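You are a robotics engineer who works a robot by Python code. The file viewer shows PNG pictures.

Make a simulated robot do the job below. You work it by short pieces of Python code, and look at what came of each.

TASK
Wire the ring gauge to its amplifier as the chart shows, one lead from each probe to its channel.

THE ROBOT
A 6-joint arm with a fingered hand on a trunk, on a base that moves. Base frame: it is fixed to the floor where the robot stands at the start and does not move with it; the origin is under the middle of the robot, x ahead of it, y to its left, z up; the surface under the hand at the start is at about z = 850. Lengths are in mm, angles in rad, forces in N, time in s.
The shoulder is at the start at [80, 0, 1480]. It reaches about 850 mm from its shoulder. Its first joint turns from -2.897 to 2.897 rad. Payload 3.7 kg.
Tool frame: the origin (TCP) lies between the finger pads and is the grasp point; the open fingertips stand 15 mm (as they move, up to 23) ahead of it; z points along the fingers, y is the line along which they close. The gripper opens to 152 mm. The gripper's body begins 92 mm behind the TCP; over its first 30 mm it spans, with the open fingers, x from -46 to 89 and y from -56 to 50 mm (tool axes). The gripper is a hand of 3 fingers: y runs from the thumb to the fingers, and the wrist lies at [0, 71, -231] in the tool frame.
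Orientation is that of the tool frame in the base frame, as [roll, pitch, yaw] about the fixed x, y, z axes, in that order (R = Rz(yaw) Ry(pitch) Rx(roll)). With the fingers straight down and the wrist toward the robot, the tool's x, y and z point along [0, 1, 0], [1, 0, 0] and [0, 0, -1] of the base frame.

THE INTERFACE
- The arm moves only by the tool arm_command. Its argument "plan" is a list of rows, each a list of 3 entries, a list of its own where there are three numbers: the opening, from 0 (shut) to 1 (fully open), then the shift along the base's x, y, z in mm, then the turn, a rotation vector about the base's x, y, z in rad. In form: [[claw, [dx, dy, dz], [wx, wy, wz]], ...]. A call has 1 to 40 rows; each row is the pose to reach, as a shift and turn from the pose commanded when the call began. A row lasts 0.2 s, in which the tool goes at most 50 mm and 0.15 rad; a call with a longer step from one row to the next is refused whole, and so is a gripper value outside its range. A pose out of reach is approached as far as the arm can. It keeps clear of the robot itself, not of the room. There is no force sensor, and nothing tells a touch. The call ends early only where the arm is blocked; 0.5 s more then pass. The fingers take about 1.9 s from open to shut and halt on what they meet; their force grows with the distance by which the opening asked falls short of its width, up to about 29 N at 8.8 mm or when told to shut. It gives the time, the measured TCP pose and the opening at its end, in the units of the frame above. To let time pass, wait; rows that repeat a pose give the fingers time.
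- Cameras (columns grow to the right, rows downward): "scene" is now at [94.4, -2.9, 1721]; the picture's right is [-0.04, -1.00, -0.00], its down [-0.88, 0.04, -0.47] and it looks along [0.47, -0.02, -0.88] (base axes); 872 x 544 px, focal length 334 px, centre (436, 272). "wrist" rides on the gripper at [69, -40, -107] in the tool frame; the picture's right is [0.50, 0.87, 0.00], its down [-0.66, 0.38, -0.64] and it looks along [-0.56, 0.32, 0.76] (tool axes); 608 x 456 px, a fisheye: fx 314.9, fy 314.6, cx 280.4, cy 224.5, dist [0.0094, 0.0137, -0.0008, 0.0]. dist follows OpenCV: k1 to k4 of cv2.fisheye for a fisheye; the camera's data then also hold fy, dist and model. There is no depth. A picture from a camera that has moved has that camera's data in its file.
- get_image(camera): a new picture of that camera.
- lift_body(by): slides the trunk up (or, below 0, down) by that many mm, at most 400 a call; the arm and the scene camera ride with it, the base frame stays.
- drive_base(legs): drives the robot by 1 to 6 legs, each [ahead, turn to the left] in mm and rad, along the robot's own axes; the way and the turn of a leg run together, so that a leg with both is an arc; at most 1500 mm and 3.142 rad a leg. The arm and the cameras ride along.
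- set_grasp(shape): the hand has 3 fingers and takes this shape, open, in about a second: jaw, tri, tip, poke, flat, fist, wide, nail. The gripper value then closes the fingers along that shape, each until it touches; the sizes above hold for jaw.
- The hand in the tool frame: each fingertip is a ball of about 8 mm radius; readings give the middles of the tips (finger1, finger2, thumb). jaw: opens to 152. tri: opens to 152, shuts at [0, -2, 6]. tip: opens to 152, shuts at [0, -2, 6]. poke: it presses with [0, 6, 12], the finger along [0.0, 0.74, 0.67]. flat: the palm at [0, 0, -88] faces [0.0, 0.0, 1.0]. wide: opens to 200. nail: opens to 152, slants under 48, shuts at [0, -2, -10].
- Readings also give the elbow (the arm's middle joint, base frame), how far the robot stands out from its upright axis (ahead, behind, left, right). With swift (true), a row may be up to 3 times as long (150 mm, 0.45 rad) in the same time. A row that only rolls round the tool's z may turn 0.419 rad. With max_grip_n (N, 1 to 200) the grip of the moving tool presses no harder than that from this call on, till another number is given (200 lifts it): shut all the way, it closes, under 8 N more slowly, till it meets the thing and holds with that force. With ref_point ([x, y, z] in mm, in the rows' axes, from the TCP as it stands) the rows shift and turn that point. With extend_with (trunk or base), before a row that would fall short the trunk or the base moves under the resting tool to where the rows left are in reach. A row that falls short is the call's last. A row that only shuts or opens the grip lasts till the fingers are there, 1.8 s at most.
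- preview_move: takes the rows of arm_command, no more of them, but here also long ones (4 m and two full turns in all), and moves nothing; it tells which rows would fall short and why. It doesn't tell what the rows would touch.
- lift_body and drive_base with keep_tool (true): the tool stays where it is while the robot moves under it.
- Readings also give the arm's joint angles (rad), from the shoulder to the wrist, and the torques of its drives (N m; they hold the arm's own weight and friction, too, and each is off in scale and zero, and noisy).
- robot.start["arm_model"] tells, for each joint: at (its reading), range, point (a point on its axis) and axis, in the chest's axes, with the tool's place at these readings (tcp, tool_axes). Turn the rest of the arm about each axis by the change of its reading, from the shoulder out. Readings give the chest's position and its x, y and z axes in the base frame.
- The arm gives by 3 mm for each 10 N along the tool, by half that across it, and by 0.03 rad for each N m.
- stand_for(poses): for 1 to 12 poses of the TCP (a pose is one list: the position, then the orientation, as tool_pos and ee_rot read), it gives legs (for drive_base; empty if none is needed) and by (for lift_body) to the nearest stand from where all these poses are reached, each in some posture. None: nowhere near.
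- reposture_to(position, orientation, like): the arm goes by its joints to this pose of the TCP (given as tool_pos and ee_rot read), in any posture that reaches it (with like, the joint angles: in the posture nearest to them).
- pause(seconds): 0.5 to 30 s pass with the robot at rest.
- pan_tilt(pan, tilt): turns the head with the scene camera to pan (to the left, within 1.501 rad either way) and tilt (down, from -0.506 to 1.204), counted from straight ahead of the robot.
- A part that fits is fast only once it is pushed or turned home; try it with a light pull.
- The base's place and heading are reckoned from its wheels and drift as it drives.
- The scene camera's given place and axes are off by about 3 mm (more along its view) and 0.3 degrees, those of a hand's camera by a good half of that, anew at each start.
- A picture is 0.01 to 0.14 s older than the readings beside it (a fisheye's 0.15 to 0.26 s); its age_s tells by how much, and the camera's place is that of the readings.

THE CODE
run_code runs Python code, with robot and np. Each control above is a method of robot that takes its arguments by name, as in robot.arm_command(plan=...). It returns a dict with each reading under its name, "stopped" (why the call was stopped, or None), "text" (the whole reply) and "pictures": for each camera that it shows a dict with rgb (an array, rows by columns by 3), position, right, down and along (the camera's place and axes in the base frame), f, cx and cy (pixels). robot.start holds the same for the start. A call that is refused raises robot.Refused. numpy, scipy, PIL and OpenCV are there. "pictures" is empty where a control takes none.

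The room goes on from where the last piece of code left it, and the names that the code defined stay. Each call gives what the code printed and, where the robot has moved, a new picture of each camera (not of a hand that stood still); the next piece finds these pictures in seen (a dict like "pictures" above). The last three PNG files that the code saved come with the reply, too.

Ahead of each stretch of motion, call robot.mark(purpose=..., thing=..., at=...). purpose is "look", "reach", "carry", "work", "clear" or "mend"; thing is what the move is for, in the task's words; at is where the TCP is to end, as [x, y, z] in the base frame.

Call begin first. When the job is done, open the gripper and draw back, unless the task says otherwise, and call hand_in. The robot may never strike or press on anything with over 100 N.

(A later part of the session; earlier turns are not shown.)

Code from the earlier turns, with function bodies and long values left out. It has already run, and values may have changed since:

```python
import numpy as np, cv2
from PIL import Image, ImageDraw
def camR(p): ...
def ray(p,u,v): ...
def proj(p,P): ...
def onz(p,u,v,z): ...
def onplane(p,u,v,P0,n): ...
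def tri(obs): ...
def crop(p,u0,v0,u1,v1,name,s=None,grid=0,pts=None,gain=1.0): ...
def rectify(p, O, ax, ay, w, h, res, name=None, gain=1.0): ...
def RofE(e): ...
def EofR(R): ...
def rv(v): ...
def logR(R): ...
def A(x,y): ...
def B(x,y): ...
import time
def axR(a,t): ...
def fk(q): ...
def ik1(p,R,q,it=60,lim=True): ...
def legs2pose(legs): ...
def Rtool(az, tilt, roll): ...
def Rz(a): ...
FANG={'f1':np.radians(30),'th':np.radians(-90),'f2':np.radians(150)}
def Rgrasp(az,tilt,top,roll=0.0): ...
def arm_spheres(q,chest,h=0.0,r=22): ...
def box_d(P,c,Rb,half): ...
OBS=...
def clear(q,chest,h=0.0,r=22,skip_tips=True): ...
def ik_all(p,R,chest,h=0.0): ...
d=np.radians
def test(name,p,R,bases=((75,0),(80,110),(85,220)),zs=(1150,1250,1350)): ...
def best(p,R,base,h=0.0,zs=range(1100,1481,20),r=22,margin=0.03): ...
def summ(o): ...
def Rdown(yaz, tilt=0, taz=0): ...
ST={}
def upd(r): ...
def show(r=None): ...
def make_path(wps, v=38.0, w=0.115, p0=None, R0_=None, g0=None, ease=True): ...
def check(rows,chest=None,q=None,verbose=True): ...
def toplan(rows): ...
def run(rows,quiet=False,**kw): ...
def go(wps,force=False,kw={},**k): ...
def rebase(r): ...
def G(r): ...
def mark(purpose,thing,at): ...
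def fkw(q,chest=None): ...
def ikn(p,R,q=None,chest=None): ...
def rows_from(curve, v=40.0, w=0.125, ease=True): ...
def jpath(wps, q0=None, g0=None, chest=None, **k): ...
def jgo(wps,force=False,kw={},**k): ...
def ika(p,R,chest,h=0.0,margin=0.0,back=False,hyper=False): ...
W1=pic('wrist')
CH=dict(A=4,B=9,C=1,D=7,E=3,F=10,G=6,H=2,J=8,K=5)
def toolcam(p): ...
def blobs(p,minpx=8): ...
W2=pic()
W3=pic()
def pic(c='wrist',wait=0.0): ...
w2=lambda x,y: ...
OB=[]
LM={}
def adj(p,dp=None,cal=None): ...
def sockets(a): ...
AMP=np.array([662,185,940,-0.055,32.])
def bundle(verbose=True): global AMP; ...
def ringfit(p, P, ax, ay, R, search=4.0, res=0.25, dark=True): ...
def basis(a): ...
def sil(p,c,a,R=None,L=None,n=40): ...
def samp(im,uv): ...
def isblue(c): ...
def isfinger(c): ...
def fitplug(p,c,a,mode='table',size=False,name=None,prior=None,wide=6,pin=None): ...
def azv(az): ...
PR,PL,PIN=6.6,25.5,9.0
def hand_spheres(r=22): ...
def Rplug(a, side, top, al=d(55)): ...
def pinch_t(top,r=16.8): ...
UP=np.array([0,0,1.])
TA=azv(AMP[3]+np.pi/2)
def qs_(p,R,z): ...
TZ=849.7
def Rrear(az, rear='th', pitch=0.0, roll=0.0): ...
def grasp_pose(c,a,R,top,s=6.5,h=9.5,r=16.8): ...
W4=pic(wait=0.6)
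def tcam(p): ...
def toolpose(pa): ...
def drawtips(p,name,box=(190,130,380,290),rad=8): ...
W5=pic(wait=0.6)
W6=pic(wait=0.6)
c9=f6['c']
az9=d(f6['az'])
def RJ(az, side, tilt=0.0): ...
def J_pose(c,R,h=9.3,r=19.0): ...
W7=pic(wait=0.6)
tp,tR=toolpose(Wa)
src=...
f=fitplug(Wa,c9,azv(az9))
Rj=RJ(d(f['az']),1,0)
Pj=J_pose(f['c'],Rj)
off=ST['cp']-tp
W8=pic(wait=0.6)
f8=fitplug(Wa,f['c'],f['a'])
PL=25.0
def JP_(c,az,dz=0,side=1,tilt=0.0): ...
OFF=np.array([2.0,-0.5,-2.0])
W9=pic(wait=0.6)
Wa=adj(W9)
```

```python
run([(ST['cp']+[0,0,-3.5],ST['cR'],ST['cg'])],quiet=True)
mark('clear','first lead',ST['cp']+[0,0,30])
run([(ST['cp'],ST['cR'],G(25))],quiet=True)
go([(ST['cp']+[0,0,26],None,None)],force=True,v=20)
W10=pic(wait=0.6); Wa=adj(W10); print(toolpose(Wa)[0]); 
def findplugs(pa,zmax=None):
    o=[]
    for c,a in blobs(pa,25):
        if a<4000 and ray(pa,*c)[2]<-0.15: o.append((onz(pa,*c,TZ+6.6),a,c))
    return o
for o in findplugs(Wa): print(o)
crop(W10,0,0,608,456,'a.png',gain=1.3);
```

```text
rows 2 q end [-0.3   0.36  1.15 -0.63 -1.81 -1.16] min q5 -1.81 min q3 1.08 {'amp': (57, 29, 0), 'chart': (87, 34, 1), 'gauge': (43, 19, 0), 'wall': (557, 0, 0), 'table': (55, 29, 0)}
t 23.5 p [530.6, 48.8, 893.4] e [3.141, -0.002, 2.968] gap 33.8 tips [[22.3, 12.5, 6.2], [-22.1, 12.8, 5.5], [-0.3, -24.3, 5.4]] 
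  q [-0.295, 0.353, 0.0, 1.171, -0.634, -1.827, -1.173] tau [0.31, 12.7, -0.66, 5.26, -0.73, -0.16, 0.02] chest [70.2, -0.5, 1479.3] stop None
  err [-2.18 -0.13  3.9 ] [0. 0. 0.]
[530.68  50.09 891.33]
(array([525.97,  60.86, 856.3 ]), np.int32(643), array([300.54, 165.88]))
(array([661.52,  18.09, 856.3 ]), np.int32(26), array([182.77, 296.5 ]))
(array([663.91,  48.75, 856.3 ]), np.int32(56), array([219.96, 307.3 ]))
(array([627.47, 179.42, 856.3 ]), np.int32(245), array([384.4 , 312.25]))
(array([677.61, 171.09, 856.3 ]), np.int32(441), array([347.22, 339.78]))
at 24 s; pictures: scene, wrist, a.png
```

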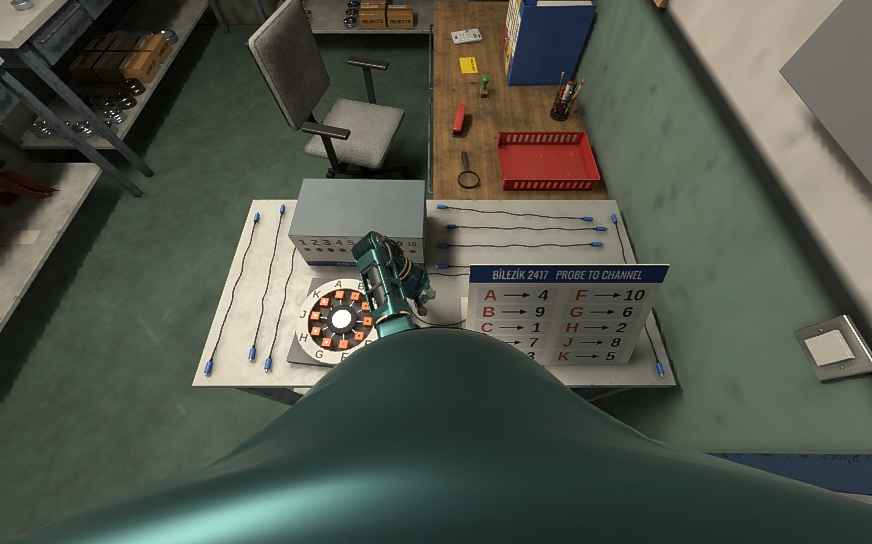

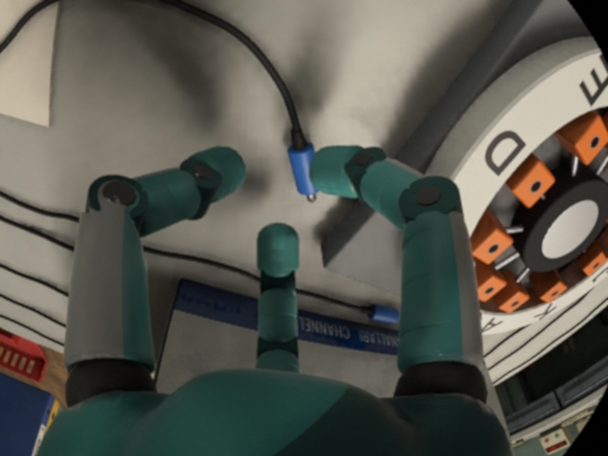

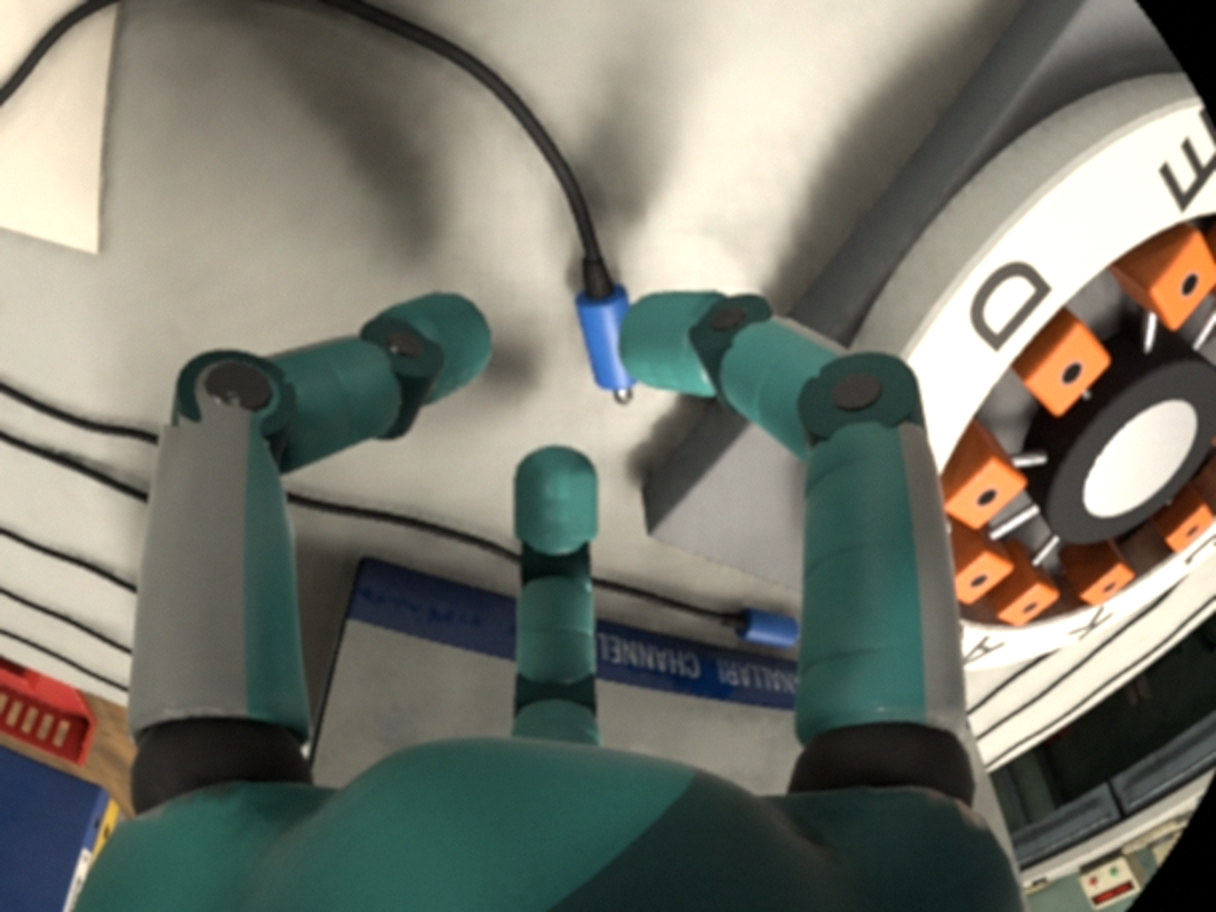

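```python
f=fitplug(Wa,[526,61,856.3],azv(d(30)),name='a.png',wide=9); print(f)
def Kpose(c,az,top='f1',al=d(55),s=6.5,h=9.0,r=16.8):
    a=azv(az); R=Rplug(a,UP,top,al); return grasp_pose(c,a,R,top,s,h,r),R
for top in('f1','th'):
    for al in (50,55):
        P,R=Kpose(f['c'],d(f['az']),top,d(al))
        print(top,al,P,[(q,clear(q,ST['chest'],ST['h'],23)) for q in ika(P,R,ST['chest'],ST['h'])])
```

```text
{'c': array([526.51,  63.52, 856.3 ]), 'a': array([0.83, 0.56, 0.  ]), 'R': 6.6, 'L': 25.0, 'n': 69, 'rms': 0.25653764265954593, 'az': 34.270102299367665}
f1 50 [522.21  60.59 868.99] [(array([ 0.26,  0.02,  1.31,  0.71, -1.57, -0.17]), {'amp': (107, 17), 'chart': (-17, 13), 'gauge': (34, 24), 'wall': (502, 13), 'table': (12, 24)})]
f1 55 [521.47  60.09 869.02] [(array([ 0.3 ,  0.01,  1.27,  0.77, -1.53, -0.29]), {'amp': (109, 17), 'chart': (-15, 13), 'gauge': (35, 24), 'wall': (492, 13), 'table': (8, 24)})]
th 50 [522.21  60.59 868.99] [(array([ 0.32, -0.1 ,  1.09,  1.96, -1.04,  0.88]), {'amp': (107, 22), 'chart': (14, 15), 'gauge': (34, 29), 'wall': (510, 13), 'table': (12, 19)})]
th 55 [521.47  60.09 869.02] [(array([ 0.36, -0.06,  0.94,  2.06, -1.17,  0.76]), {'amp': (109, 22), 'chart': (9, 15), 'gauge': (35, 29), 'wall': (505, 13), 'table': (8, 19)})]
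at 24 s; pictures: a.png
```

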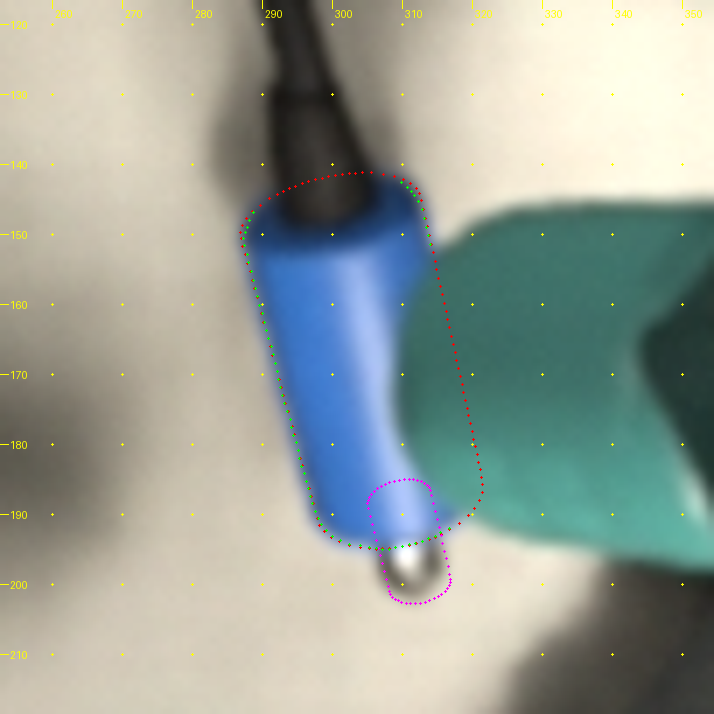

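```python
GC=np.mean([LM[k] for k in CH],0); print(GC)
PLUGGED={}
def clear(q,chest,h=0.0,r=22,skip_tips=True):
    S=arm_spheres(q,chest,h,r); o={}
    for k,(c,Rb,hf) in OBS.items():
        dd=box_d(S[:,:3],c,Rb,hf)-S[:,3]
        if skip_tips and k in('table',): dd[[17,22,27,18,23,28]]=999
        o[k]=(round(float(dd.min())),int(dd.argmin()))
    e=np.stack([np.hypot(*(S[:,:2]-GC[:2]).T)-112,S[:,2]-894],1); dd=np.linalg.norm(np.maximum(e,0),axis=1)+np.minimum(e.max(1),0)-S[:,3]
    o['ring']=(round(float(dd.min())),int(dd.argmin()))
    if PLUGGED:
        best_=(999,0)
        for k,(P,a) in PLUGGED.items():
            t=np.clip((S[:,:3]-P)@a,3,30); dd=np.linalg.norm(S[:,:3]-P-t[:,None]*a,axis=1)-S[:,3]-np.where(t>24,4.5,6.6)
            if dd.min()<best_[0]: best_=(round(float(dd.min())),int(dd.argmin()))
        o['plugs']=best_
    return o
cP=f['c']
Pk,Rk=Kpose(cP,d(22),'f1',d(53),h=10,r=22.5)
# keep the pinch on the plug's own axis
Pk,Rk=Kpose(cP-f['a']*6+azv(d(22))*6,d(22),'f1',d(53),h=10,r=22.5)
print(Pk,[(q,clear(q,ST['chest'],ST['h'],23)) for q in ika(Pk,Rk,ST['chest'],ST['h'])])
pre=Pk+OFF+[0,0,26]
qa=ikn(ST['cp'],ST['cR']); qb=ikn(pre,Rk)
pm,Rm=fkw((qa+qb)/2); print(pm)
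wps=[([515,55,915],Rm,None),(pre,Rk,G(22.5))]
rows=make_path(wps); check(rows)
```

```text
[482.76 231.58 893.89]
[523.38  60.88 872.3 ] [(array([ 0.22, -0.08,  1.41,  0.79, -1.37, -0.03]), {'amp': (104, 17), 'chart': (16, 13), 'gauge': (20, 23), 'wall': (520, 13), 'table': (13, 24), 'ring': (23, 24)})]
[526.21  78.34 854.81]
rows 21 q end [ 0.22 -0.1   1.53  0.78 -1.44  0.04] min q5 -1.94 min q3 1.18 {'amp': (58, 29, 0), 'chart': (18, 13, 14), 'gauge': (24, 23, 20), 'wall': (518, 13, 18), 'table': (37, 24, 20), 'ring': (24, 24, 20)}
at 24 s; pictures: none, as the robot has not moved
```

```python
mark('reach','first lead',Pk)
run(rows)
W11=pic(wait=0.6); Wa=adj(W11); tp,tR=toolpose(Wa); print(tp,ST['cp']-tp)
f=fitplug(Wa,f['c'],f['a'],name='a.png'); print(f)
```

```text
t 28.5 p [525.0, 60.1, 897.0] e [2.563, -0.759, 1.142] gap 29.4 tips [[18.4, 10.7, 5.8], [-20.0, 10.4, 5.7], [-0.2, -23.2, 6.6]] 
  q [0.225, -0.11, 0.0, 1.546, 0.773, -1.452, 0.052] tau [0.3, 7.18, -0.65, 5.21, 0.56, 0.25, -0.05] chest [70.2, -0.7, 1479.3] stop None
  err [-0.38 -0.28  0.7 ] [-0.    0.01 -0.  ]
[523.37  59.95 896.44] [ 2.01  0.44 -0.15]
{'c': array([529.32,  65.39, 856.3 ]), 'a': array([0.84, 0.55, 0.  ]), 'R': 6.6, 'L': 25.0, 'n': 26, 'rms': 0.12105363822525002, 'az': 33.133590220305344}
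at 29 s; pictures: scene, wrist, a.png
```

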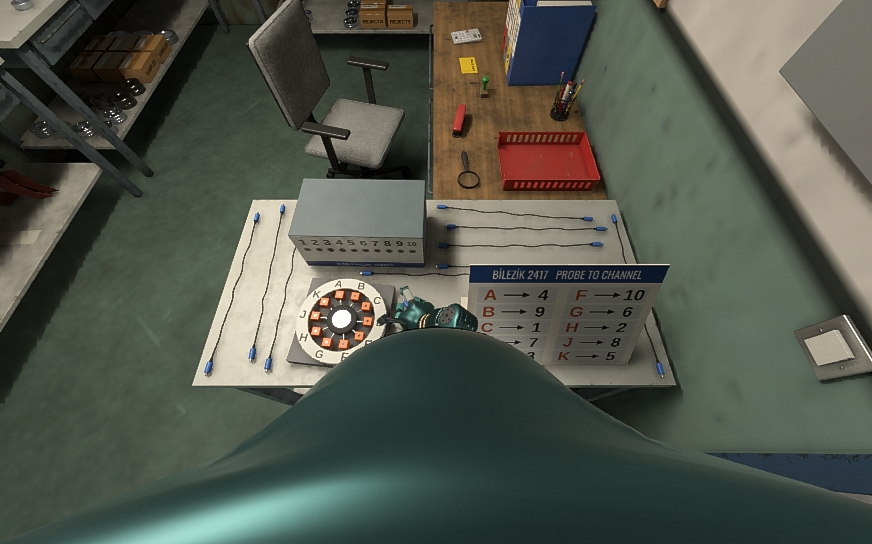

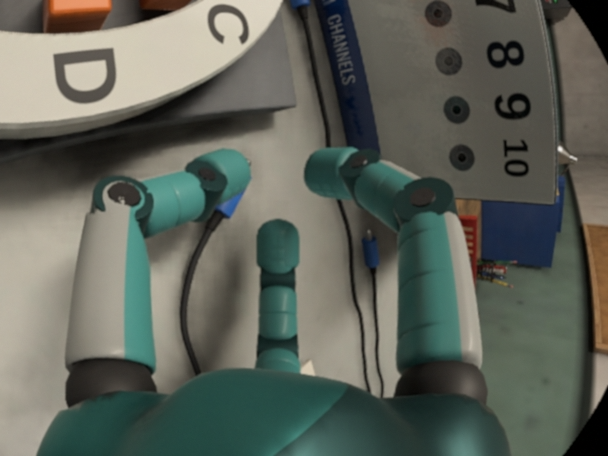

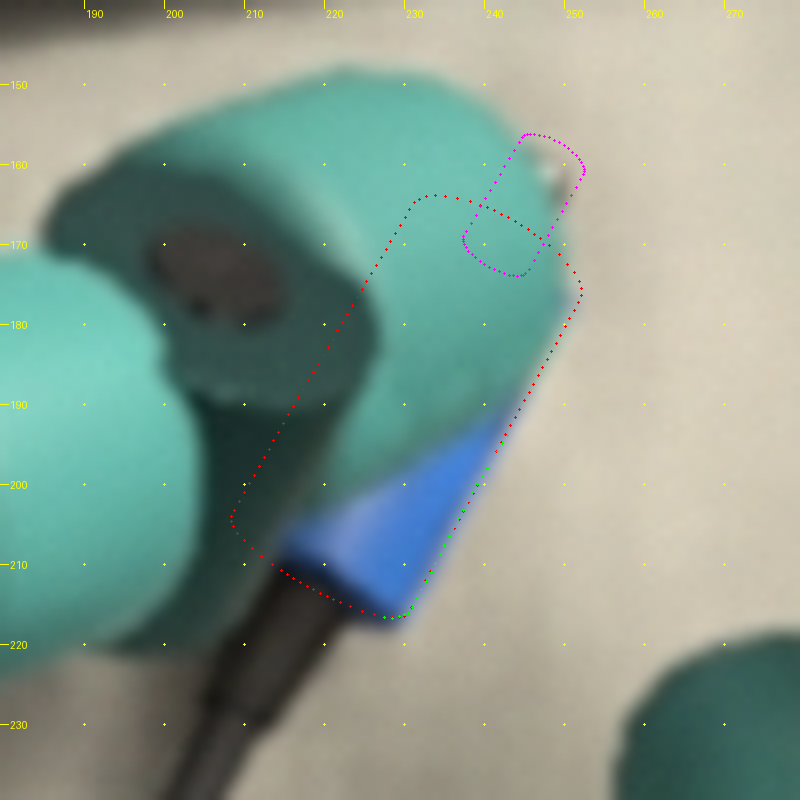

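```python
for i,w in enumerate((W1,W2,W3,W4,W5,W6,W7,W8,W9,W10,W11)): w['id']='W%d'%(i+1)
def patch(pa,n,m=13,res=0.2):
    ax,ay=((-TA,-UP) if n[0]=='s' else (np.array([0,-1.,0]),np.array([-1.,0,0])))
    return rectify(pa,LM[n]-m*ax-m*ay,ax,ay,2*m,2*m,res,gain=1.3)
NA=azv(AMP[3]); TA=azv(AMP[3]+np.pi/2)
rowsI=[]
for w,ns in ((W3,['s10','s8','s7','s6','D','C','B','E']),(W11,['s10','s9','s8','s7','D','C','B','E']),(W10,['s10','s9','s8','K','D','C','B','E']),(W7,['s10','s9','s8','s7','D','C','B','E'])):
    rowsI.append(np.concatenate([patch(adj(w),n) for n in ns],1))
Image.fromarray(np.concatenate(rowsI,0)).save('a.png')
```

```text
at 29 s; pictures: a.png
```

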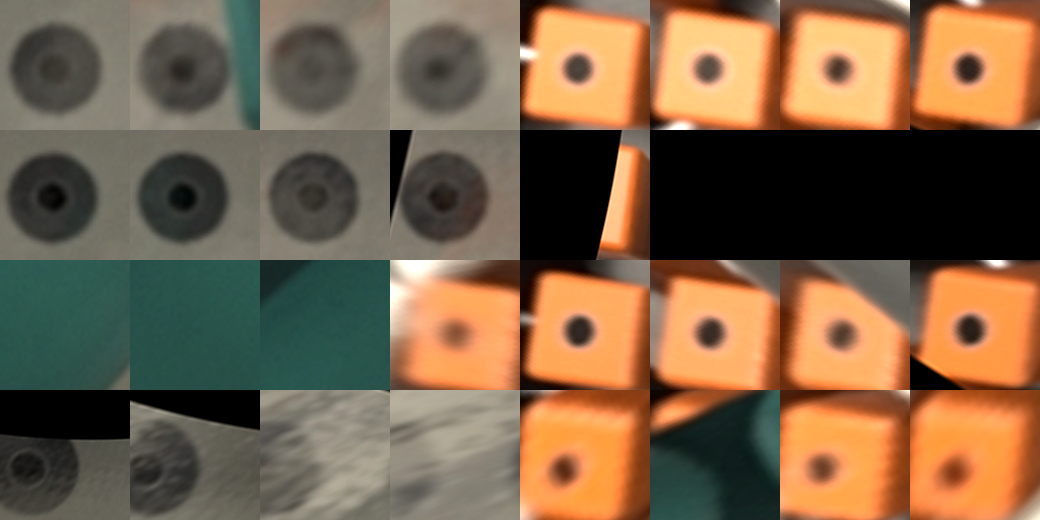

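```python
def axes_of(n): return ((-TA,-UP,-NA) if n[0]=='s' else (np.array([0,-1.,0]),np.array([-1.,0,0]),UP))
def detect(p,search=4.5,names=None,verbose=False,pa=None):
    pa=adj(p) if pa is None else pa; out=[]
    for n in (names or ['s%d'%i for i in range(1,11)]+list(CH)):
        if n in PLUGGED: continue
        P=LM[n]; ax,ay,nn=axes_of(n); v=np.asarray(pa['position'])-P; dist=np.linalg.norm(v); cs=v@nn/dist
        if cs<0.33 or dist>420: continue
        R=9.0 if n[0]=='s' else 3.0
        uv=proj(pa,[P+(R+2)*(ax*np.cos(t)+ay*np.sin(t)) for t in np.arange(8)*np.pi/4])
        if uv[:,0].min()<2 or uv[:,0].max()>605 or uv[:,1].min()<2 or uv[:,1].max()>453 or np.hypot(uv[:,0]-280,uv[:,1]-224).max()>352: continue
        q,sc,ab,o=ringfit(pa,P,ax,ay,R,search,dark=True if n[0]=='s' else 'red')
        if np.abs(ab).max()>search: continue
        Q=P+ab[0]*ax+ab[1]*ay; ts=np.arange(24)*np.pi/12; im=p['rgb'].astype(float)
        ring=lambda r: samp(im,proj(pa,[Q+r*(ax*np.cos(t)+ay*np.sin(t)) for t in ts]))
        if n[0]=='s':
            o_,i_=ring(11.2),ring(6.8); good=(o_.mean(1)>i_.mean(1)*1.06)&~isfinger(o_)&~isblue(o_)&(o_.mean(1)>0.7*np.median(o_.mean(1)))&(i_.mean(1)>0.55*np.median(i_.mean(1)))
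            ok=good.mean()>0.9 and sc>0.06
        else:
            o_,i_=ring(6.0),ring(1.0); good=(o_[:,0]>o_[:,2]*1.5)&(o_[:,0]>o_[:,1]*1.1)&(o_[:,0]>0.75*np.median(o_[:,0]))
            ok=good.mean()>0.93 and sc>0.1 and i_[:,0].mean()<0.8*o_[:,0].mean()
        if verbose: print(n,ok,round(sc,2),ab,round(good.mean(),2))
        if ok: out.append((p,n,q[0],q[1],0.25 if cs>0.55 else 0.45))
    return out
def addobs(p,**k):
    o=detect(p,**k); names={a[1] for a in o}
    OB[:]=[a for a in OB if not(a[0] is p and a[1] in names)]+o
    return sorted(names)
src=open('lib7.py').read().replace("cal['b']/[2,2,0.004]]","cal['b']/[2,2,0.004],[(cal['w'][0]+133*cal['w'][4]-1.35)/0.2]]").replace("AMP=np.array([662,185,940,-0.055,32.])","").replace("OB=[] ","#").replace("CAL=dict(w=np.zeros(6),s=np.zeros(6),b=np.zeros(3))\nLM={}","")
exec(src)
for w in (W1,W2,W3,W4,W5,W6,W7,W8,W9,W10,W11): print(w['id'],addobs(w))
t0=time.time(); bundle(2); print(time.time()-t0)
NA=azv(AMP[3]); TA=azv(AMP[3]+np.pi/2)
for k in LM: print(k,LM[k])
```

```text
W1 []
W2 ['D', 'E', 'F', 'G', 'H', 'J', 'K', 's10', 's3', 's4', 's5', 's6', 's9']
W3 ['A', 'B', 'C', 'D', 'E', 'J', 'K', 's10', 's5', 's6', 's7']
W4 []
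W5 ['B', 'C']
W6 ['B', 'C']
W7 ['D', 'E']
W8 []
W9 ['B', 'C', 'D']
W10 ['A', 'B', 'C', 'D', 'E', 'J', 'K']
W11 ['s10', 's8', 's9']
cal w [ 1.13  0.51 -1.85] [ 0.7  1.4 -0.6] s [-0.67 -1.54  2.88] [-0.8  0.5 -0.3] b [-2.53  0.72  0.  ] amp [657.1744, 186.256, 943.0976, -0.0606, 31.8963]
-1 29 rms 0.14 max 0.40 L7 [-0.04 -0.06 -0.05] [-0.4  1.1 -0.9]
W1 11 rms 0.48 max 1.97 ampBR [-0.14  1.47 -0.12] [-2.4 -1.1  2.8]
W3 17 rms 0.26 max 0.95 ampBR [0.16 0.4  0.12] [0.3 0.5 0. ]
W2 17 rms 0.38 max 1.78 ampTR [-0.14 -1.32 -0.57] [ 0.2  1.3 -1. ]
None 2 rms 0.23 max 0.33 chartTR [ 0.1   0.12 -0.  ] [ 0.8 -0.7  1. ]
None 1 rms 0.14 max 0.15 chartTR [ 0.02 -0.04  0.04] [-0.5 -0.3 -0.1]
-2 1 rms 0.11 max 0.14 chartTR [-0.12 -0.02 -0.05] [ 0.1  0.2 -0.2]
W5 2 rms 0.05 max 0.09 C [ 0.28 -0.12 -0.16] [-0.4 -0.3 -0.6]
W6 2 rms 0.08 max 0.13 C [-0.03 -0.15 -0.25] [-0.6  0.  -0. ]
W7 2 rms 0.09 max 0.17 D [ 0.06 -0.14 -0.33] [-0.8 -0.5  0. ]
W9 3 rms 0.04 max 0.08 D [ 0.25 -0.02 -0.08] [-0.2 -0.1 -0.3]
W10 7 rms 0.08 max 0.18 E [-0.17 -0.15  0.57] [ 1.1 -0.7  0.4]
W11 3 rms 0.13 max 0.22 s8 [-0.47  0.01  0.33] [-0.5 -0.5 -0.1]
3.9966228008270264
A [550.01 244.29 895.41]
B [543.48 201.71 895.41]
C [513.23 171.17 895.42]
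D [470.79 164.27 895.42]
E [432.32 183.75 895.42]
F [412.44 221.91 895.42]
G [418.9  264.49 895.42]
H [449.21 294.68 895.42]
J [491.79 301.87 895.41]
K [530.05 282.26 895.42]
L7 [648.38 -42.75 854.52]
L8 [632.18 183.38 855.33]
L9 [570.43  46.26 855.53]
ampBR [649.6   13.96 850.39]
ampTBL [ 861.69  344.96 1008.72]
ampTBR [ 833.78    3.12 1016.13]
ampTR [ 648.29   14.22 1006.53]
chartTL [ 510.43  -88.35 1103.27]
chartTR [ 486.06 -499.75 1116.88]
plate [579.06  96.99 871.5 ]
s1 [665.86 329.53 943.1 ]
s2 [663.93 297.69 943.1 ]
s3 [662.   265.85 943.1 ]
s4 [660.07 234.01 943.1 ]
s5 [658.14 202.17 943.1 ]
s6 [656.21 170.34 943.1 ]
s7 [654.28 138.5  943.1 ]
s8 [652.35 106.66 943.1 ]
s9 [650.42  74.82 943.1 ]
s10 [648.49  42.99 943.1 ]
at 29 s; pictures: none, as the robot has not moved
```

```python
TZ=850.0
fa=fitplug(adj(W10),[526.5,63.5,TZ+6.5],azv(d(34))); fb=fitplug(adj(W11),[528,65,TZ+6.5],azv(d(34))); print(fa,fb,sep='\n')
for w in (W3,W4,W5): print(fitplug(adj(w),[571,46,TZ+6.5],azv(d(90)))['c'])
tp,tR=toolpose(adj(W11)); print(tp,ST['cp']-tp,logR(tR@ST['cR'].T))
```

```text
{'c': array([527.29,  64.  , 856.5 ]), 'a': array([0.83, 0.56, 0.  ]), 'R': 6.6, 'L': 25.0, 'n': 68, 'rms': 0.16724694300685977, 'az': 34.197718447648626}
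{'c': array([528.7 ,  64.72, 856.5 ]), 'a': array([0.84, 0.55, 0.  ]), 'R': 6.6, 'L': 25.0, 'n': 26, 'rms': 0.11706827668020928, 'az': 33.18107087259373}
[570.29  46.1  856.5 ]
[571.57  46.78 856.5 ]
[572.01  47.3  856.5 ]
[522.95  59.9  896.84] [ 2.43  0.48 -0.54] [-0.  0. -0.]
at 29 s; pictures: none, as the robot has not moved
```

```python
cP=0.35*fa['c']+0.65*fb['c']; aP=azv(d(33.7))
Pk,Rk=Kpose(cP-aP*5.5+azv(d(24))*5.5,d(24),'f1',d(53),s=7,h=10.3,r=22.5)
Pk=Pk+azv(d(24))*(-1.5)   # the pair moves forward as it closes
off=ST['cp']-tp; off[2]=-1.0
go([(Pk+off,Rk,None)],force=True,v=16)
W12=pic(wait=0.6); W12['id']='W12'; print(addobs(W12)); Wa=adj(W12); tp,tR=toolpose(Wa); print(Pk,tp,ST['cp']-tp)
f=fitplug(Wa,cP,aP,name='a.png'); print(f)
tips=W12['tips']@tR.T+tp; print(tips,(tips-f['c'])@np.stack([f['a'],np.cross(UP,f['a']),UP],1))
drawtips(W12,'b.png')
```

```text
rows 3 q end [ 0.23 -0.06  1.39  0.79 -1.4  -0.06] min q5 -1.43 min q3 1.39 {'amp': (102, 17, 1), 'chart': (8, 13, 2), 'gauge': (19, 23, 2), 'wall': (517, 13, 2), 'table': (13, 24, 2), 'ring': (23, 24, 0)}
t 29.6 p [524.5, 61.1, 874.4] e [2.558, -0.759, 1.179] gap 29.4 tips [[18.4, 10.7, 5.8], [-20.0, 10.4, 5.7], [-0.2, -23.2, 6.6]] 
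  q [0.232, -0.07, 0.0, 1.41, 0.778, -1.408, -0.045] tau [0.08, 7.72, -0.79, 5.08, 0.61, 0.25, 0.0] chest [70.1, -0.6, 1479.3] stop None
  err [-2.   -0.99  2.5 ] [-0.  0. -0.]
['s10', 's8', 's9']
[524.07  61.61 872.9 ] [525.23  61.64 873.33] [ 1.28  0.45 -1.44]
{'c': array([526.92,  64.62, 856.5 ]), 'a': array([0.83, 0.56, 0.  ]), 'R': 6.6, 'L': 25.0, 'n': 95, 'rms': 0.29475626035498553, 'az': 33.89957847819152}
[[541.24  68.67 886.77]
 [530.35  43.08 860.3 ]
 [515.48  79.14 859.9 ]] [[ 14.15  -4.63  30.27]
 [ -9.17 -19.8    3.8 ]
 [ -1.4   18.43   3.4 ]]
at 30 s; pictures: scene, wrist, a.png, b.png
```

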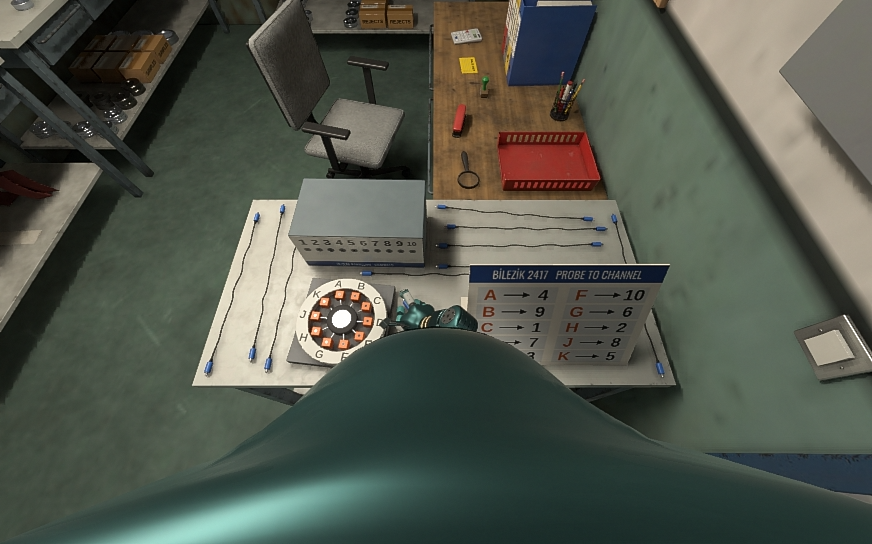

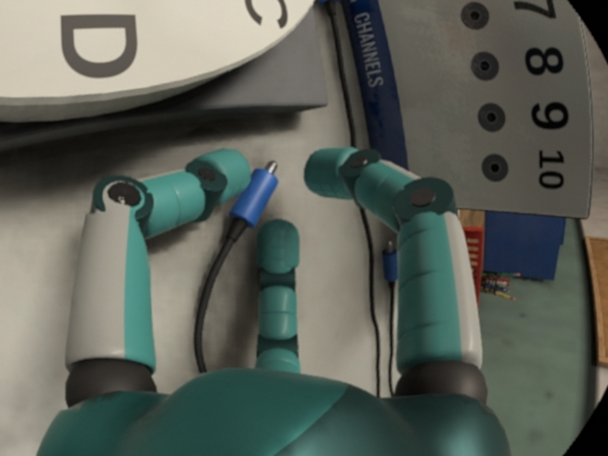

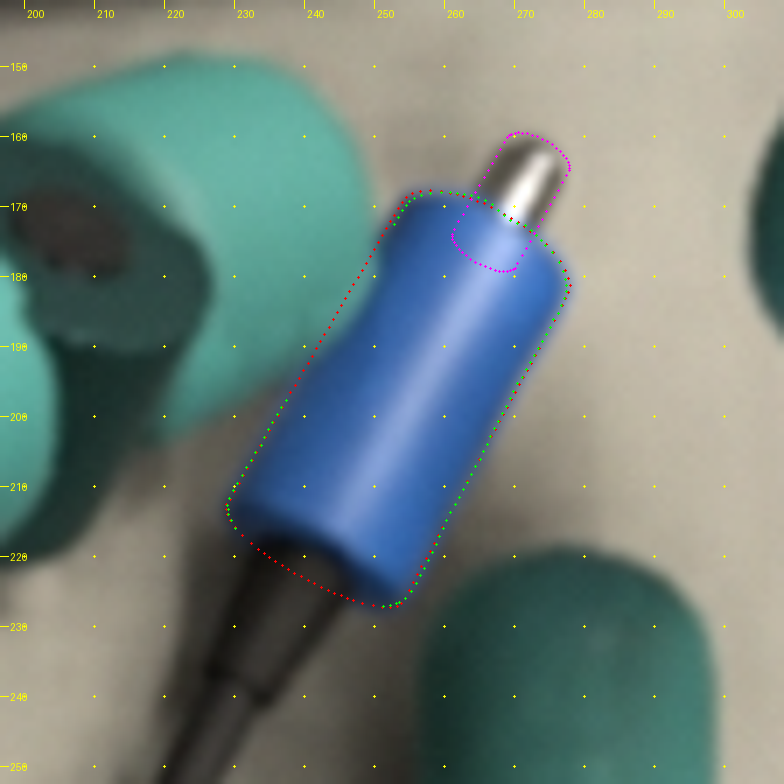

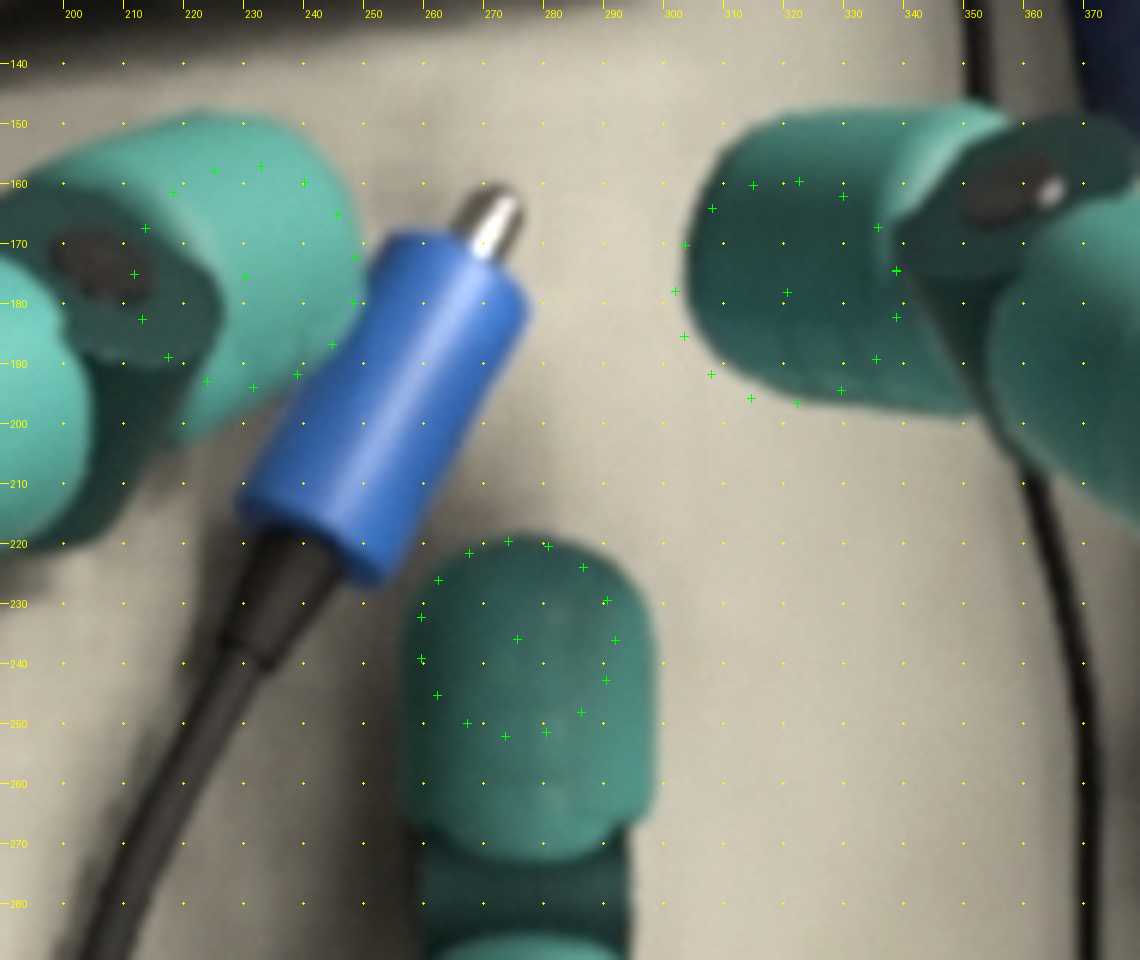

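```python
p0=ST['cp'].copy(); R=ST['cR']; bk=-azv(d(24))
run([(p0+bk*0.8+[0,0,-1.2],R,G(20)),(p0+bk*1.5+[0,0,-2.6],R,G(17)),(p0+bk*1.5+[0,0,-2.8],R,G(14))],max_grip_n=12)
W13=pic(wait=0.8); W13['id']='W13'; print(addobs(W13)); Wa=adj(W13); tp,tR=toolpose(Wa); print(tp,ST['cp']-tp)
f=fitplug(Wa,f['c'],f['a'],name='a.png'); print(f)
tips=W13['tips']@tR.T+tp; print(tips,(tips-f['c'])@np.stack([f['a'],np.cross(UP,f['a']),UP],1))
drawtips(W13,'b.png')
```

```text
t 30.8 p [523.2, 61.7, 869.5] e [2.559, -0.756, 1.178] gap 20.9 tips [[9.4, 5.5, 1.8], [-11.9, 7.0, 3.5], [-0.2, -15.8, 4.1]] 
  q [0.237, -0.072, 0.0, 1.398, 0.78, -1.403, -0.059] tau [0.45, 7.66, -0.58, 4.94, 0.7, 0.25, -0.1] chest [70.1, -0.6, 1479.3] stop None
  err [-1.93  0.22  0.4 ] [-0.01  0.01 -0.  ]
['s10', 's8', 's9']
[523.59  60.5  870.08] [ 1.55  0.98 -0.98]
{'c': array([528.07,  64.51, 856.5 ]), 'a': array([0.87, 0.5 , 0.  ]), 'R': 6.6, 'L': 25.0, 'n': 51, 'rms': 0.30012052808797246, 'az': 29.6792268583784}
[[530.95  63.68 877.66]
 [527.2   48.96 862.56]
 [516.64  72.27 861.15]] [[  2.09  -2.14  21.16]
 [ -8.46 -13.08   6.06]
 [ -6.09  12.4    4.65]]
at 31 s; pictures: scene, wrist, a.png, b.png
```

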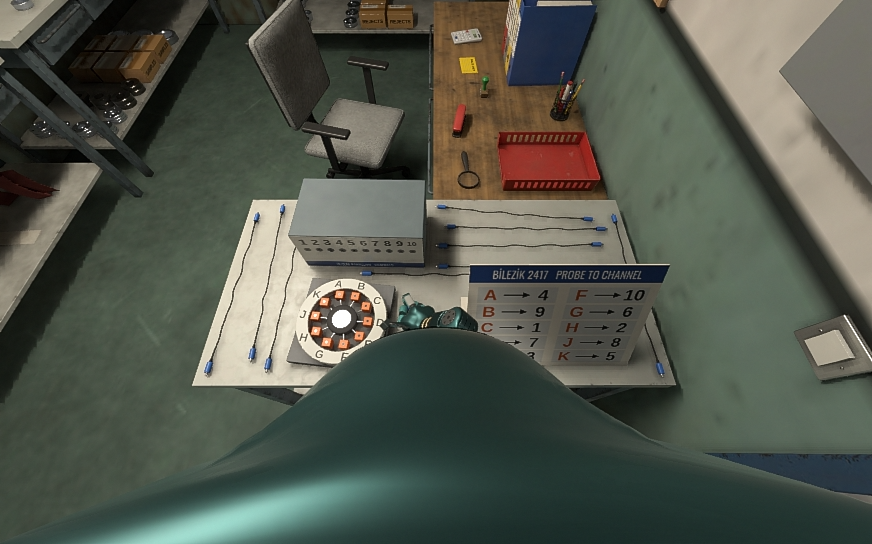

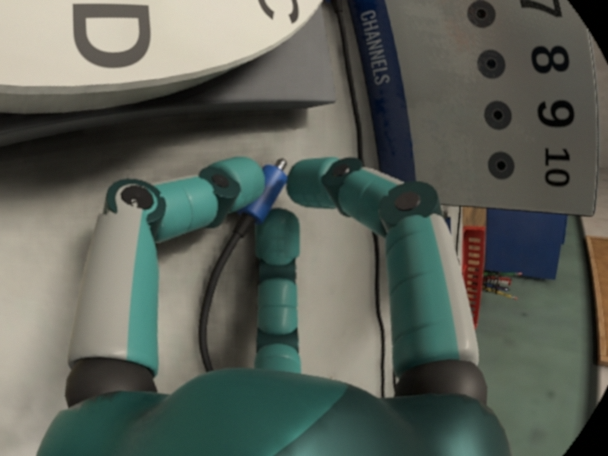

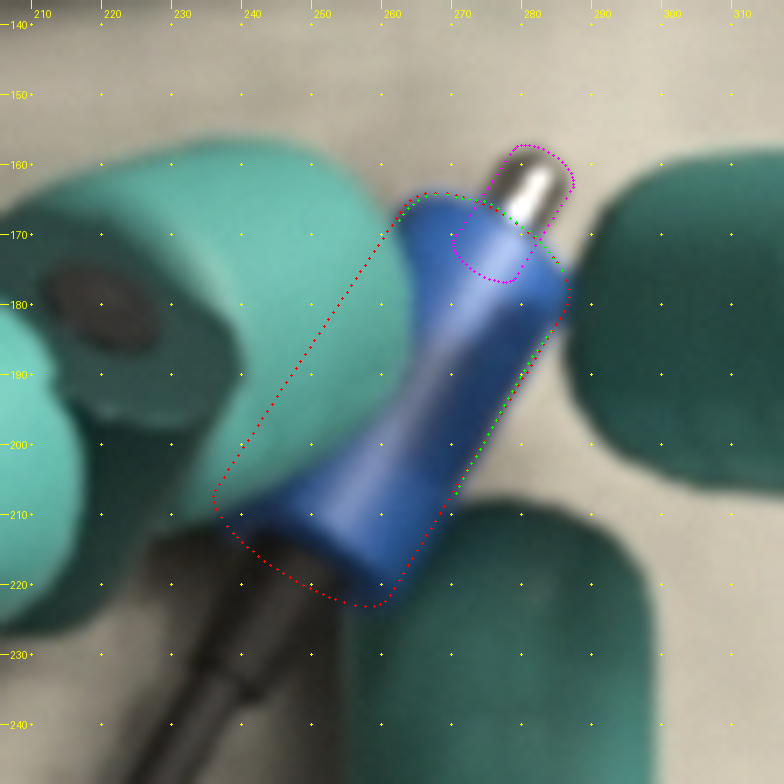

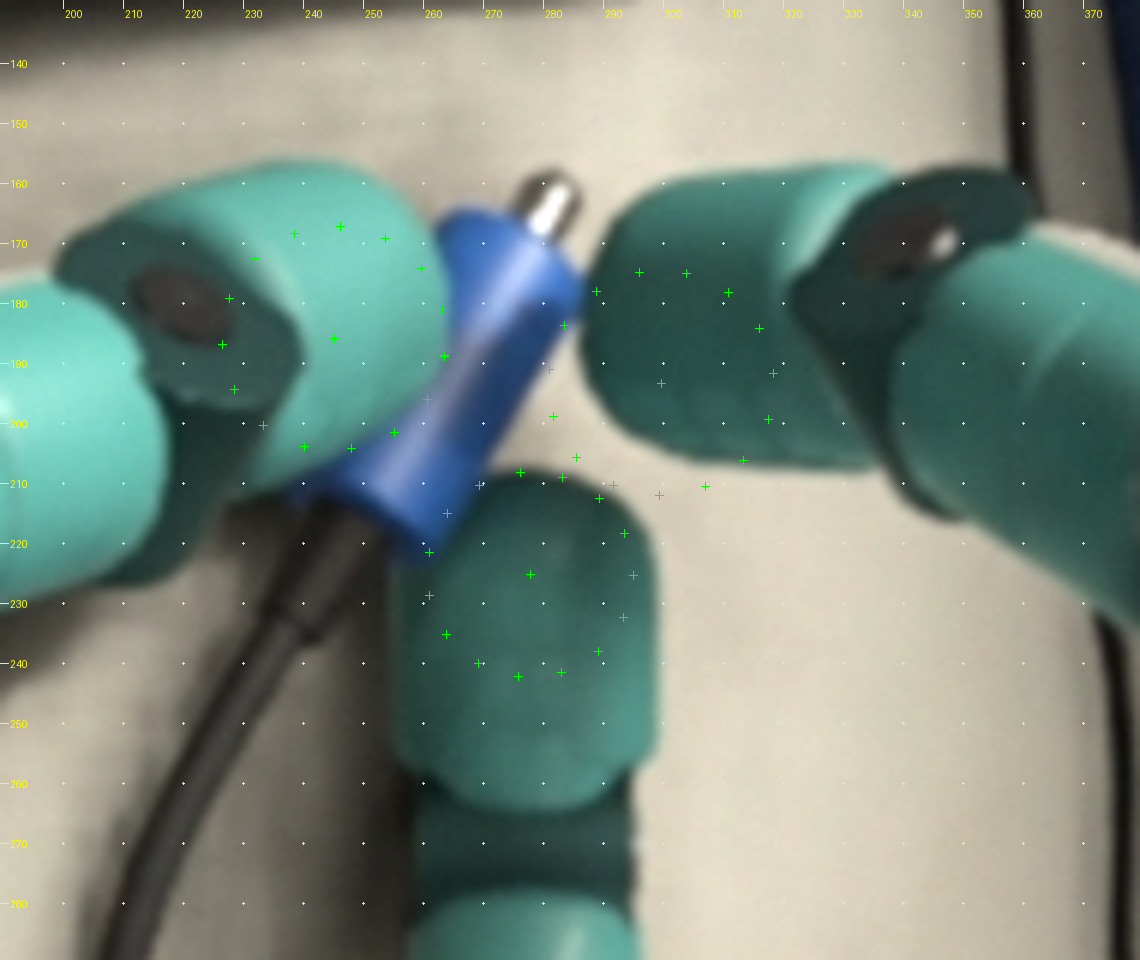

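```python
mark('carry','first lead',ST['cp']+[0,0,40])
p0=ST['cp'].copy()
run([(p0+[0,0,5],R,G(14)),(p0+[0,0,14],R,G(14)),(p0+[0,0,28],R,G(14)),(p0+[0,0,40],R,G(14))])
ims=[]
for i in range(3):
    w=pic(wait=0.37); ims.append(np.array(crop(w,200,130,350,270,None,s=3,gain=1.3)))
Image.fromarray(np.concatenate(ims,1)).save('a.png'); W14=w
```

```text
t 32.4 p [524.6, 60.3, 911.9] e [2.559, -0.756, 1.178] gap 13.2 tips [[6.7, 4.3, 2.8], [-11.8, 6.6, 5.0], [0.0, -13.6, 6.4]] 
  q [0.237, -0.108, 0.0, 1.599, 0.766, -1.522, 0.056] tau [0.82, 7.34, -0.61, 5.18, 0.74, 0.33, -0.08] chest [70.3, -0.7, 1479.3] stop None
  err [-0.53 -1.18  2.8 ] [-0.01  0.01 -0.  ]
at 32 s; pictures: scene, wrist, a.png
```

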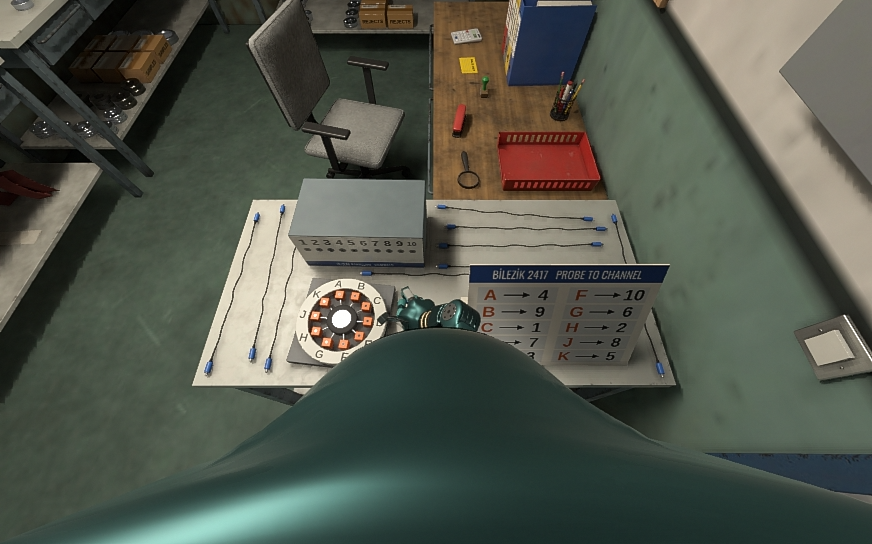

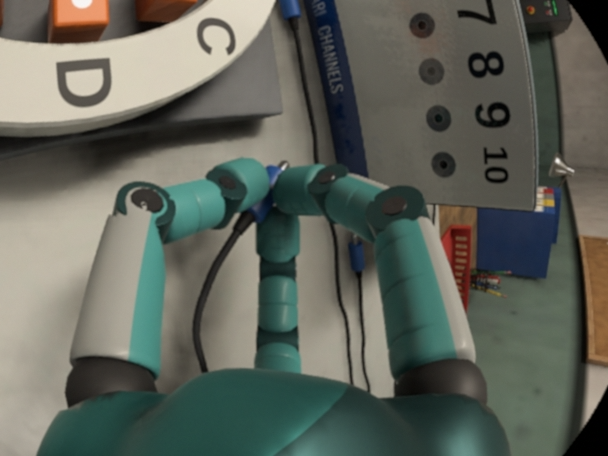

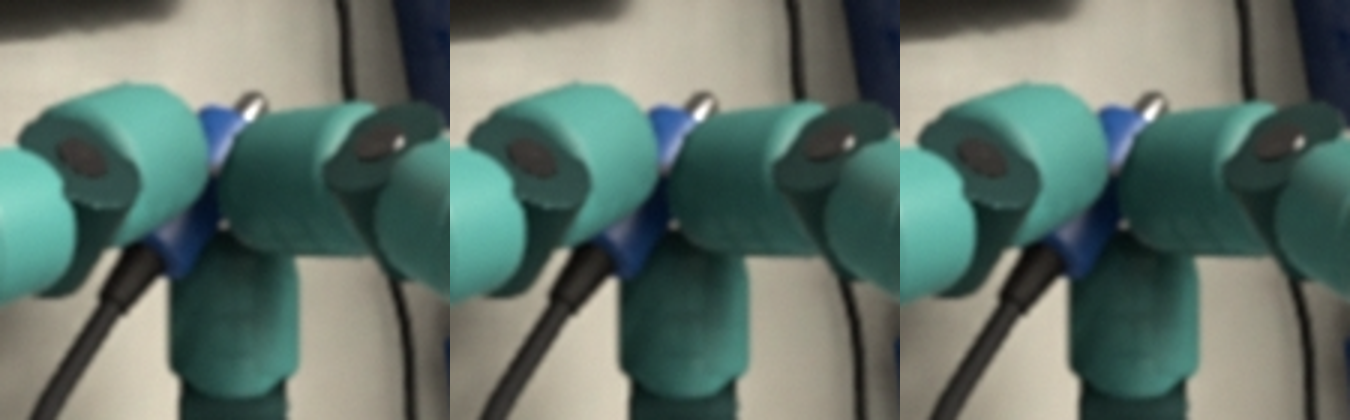

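```python
def tool_plug(p,c,a,name=None,pin=None,top='f1',sym=0.5,wide=4):
    t=tcam(p); tips=p['tips']; ii=[i for i,k in enumerate(('f1','f2','th')) if k!=top]
    def prior(c,a):
        D=[np.linalg.norm(np.cross(tips[i]-c,a)) for i in ii]
        return np.array([(D[0]-D[1])/2/sym])
    f=fitplug(t,c,a,mode='hand',name=name,prior=prior,pin=pin,wide=wide)
    c,a=f['c'],f['a']; up=np.array([np.cos(FANG[top]),np.sin(FANG[top]),0]); up-=a*(up@a); up/=np.linalg.norm(up)
    f['fingers']=(tips-c)@np.stack([a,np.cross(up,a),up],1); f['tip']=c+a*(PL/2+PIN)
    return f
tp,tR=toolpose(adj(W13)); c0=tR.T@(f['c']-tp); a0=tR.T@f['a']; print(c0,a0)
g=tool_plug(W14,c0,a0,'a.png'); print(g)
crop(W14,215,145,315,245,'b.png',grid=5,gain=1.8);
```

```text
[-5.42 -5.31 12.77] [0.57 0.21 0.79]
{'c': array([-6.39, -4.07, 15.29]), 'a': array([0.56, 0.29, 0.78]), 'R': 6.6, 'L': 25.0, 'n': 21, 'rms': 0.24935925428333133, 'az': 27.716503693920053, 'fingers': array([[  0.06,  -0.3 ,  19.93],
       [ -7.88, -11.61,   7.22],
       [ -6.13,  11.73,   5.96]]), 'tip': array([ 5.32,  2.08, 31.6 ])}
at 32 s; pictures: a.png, b.png
```

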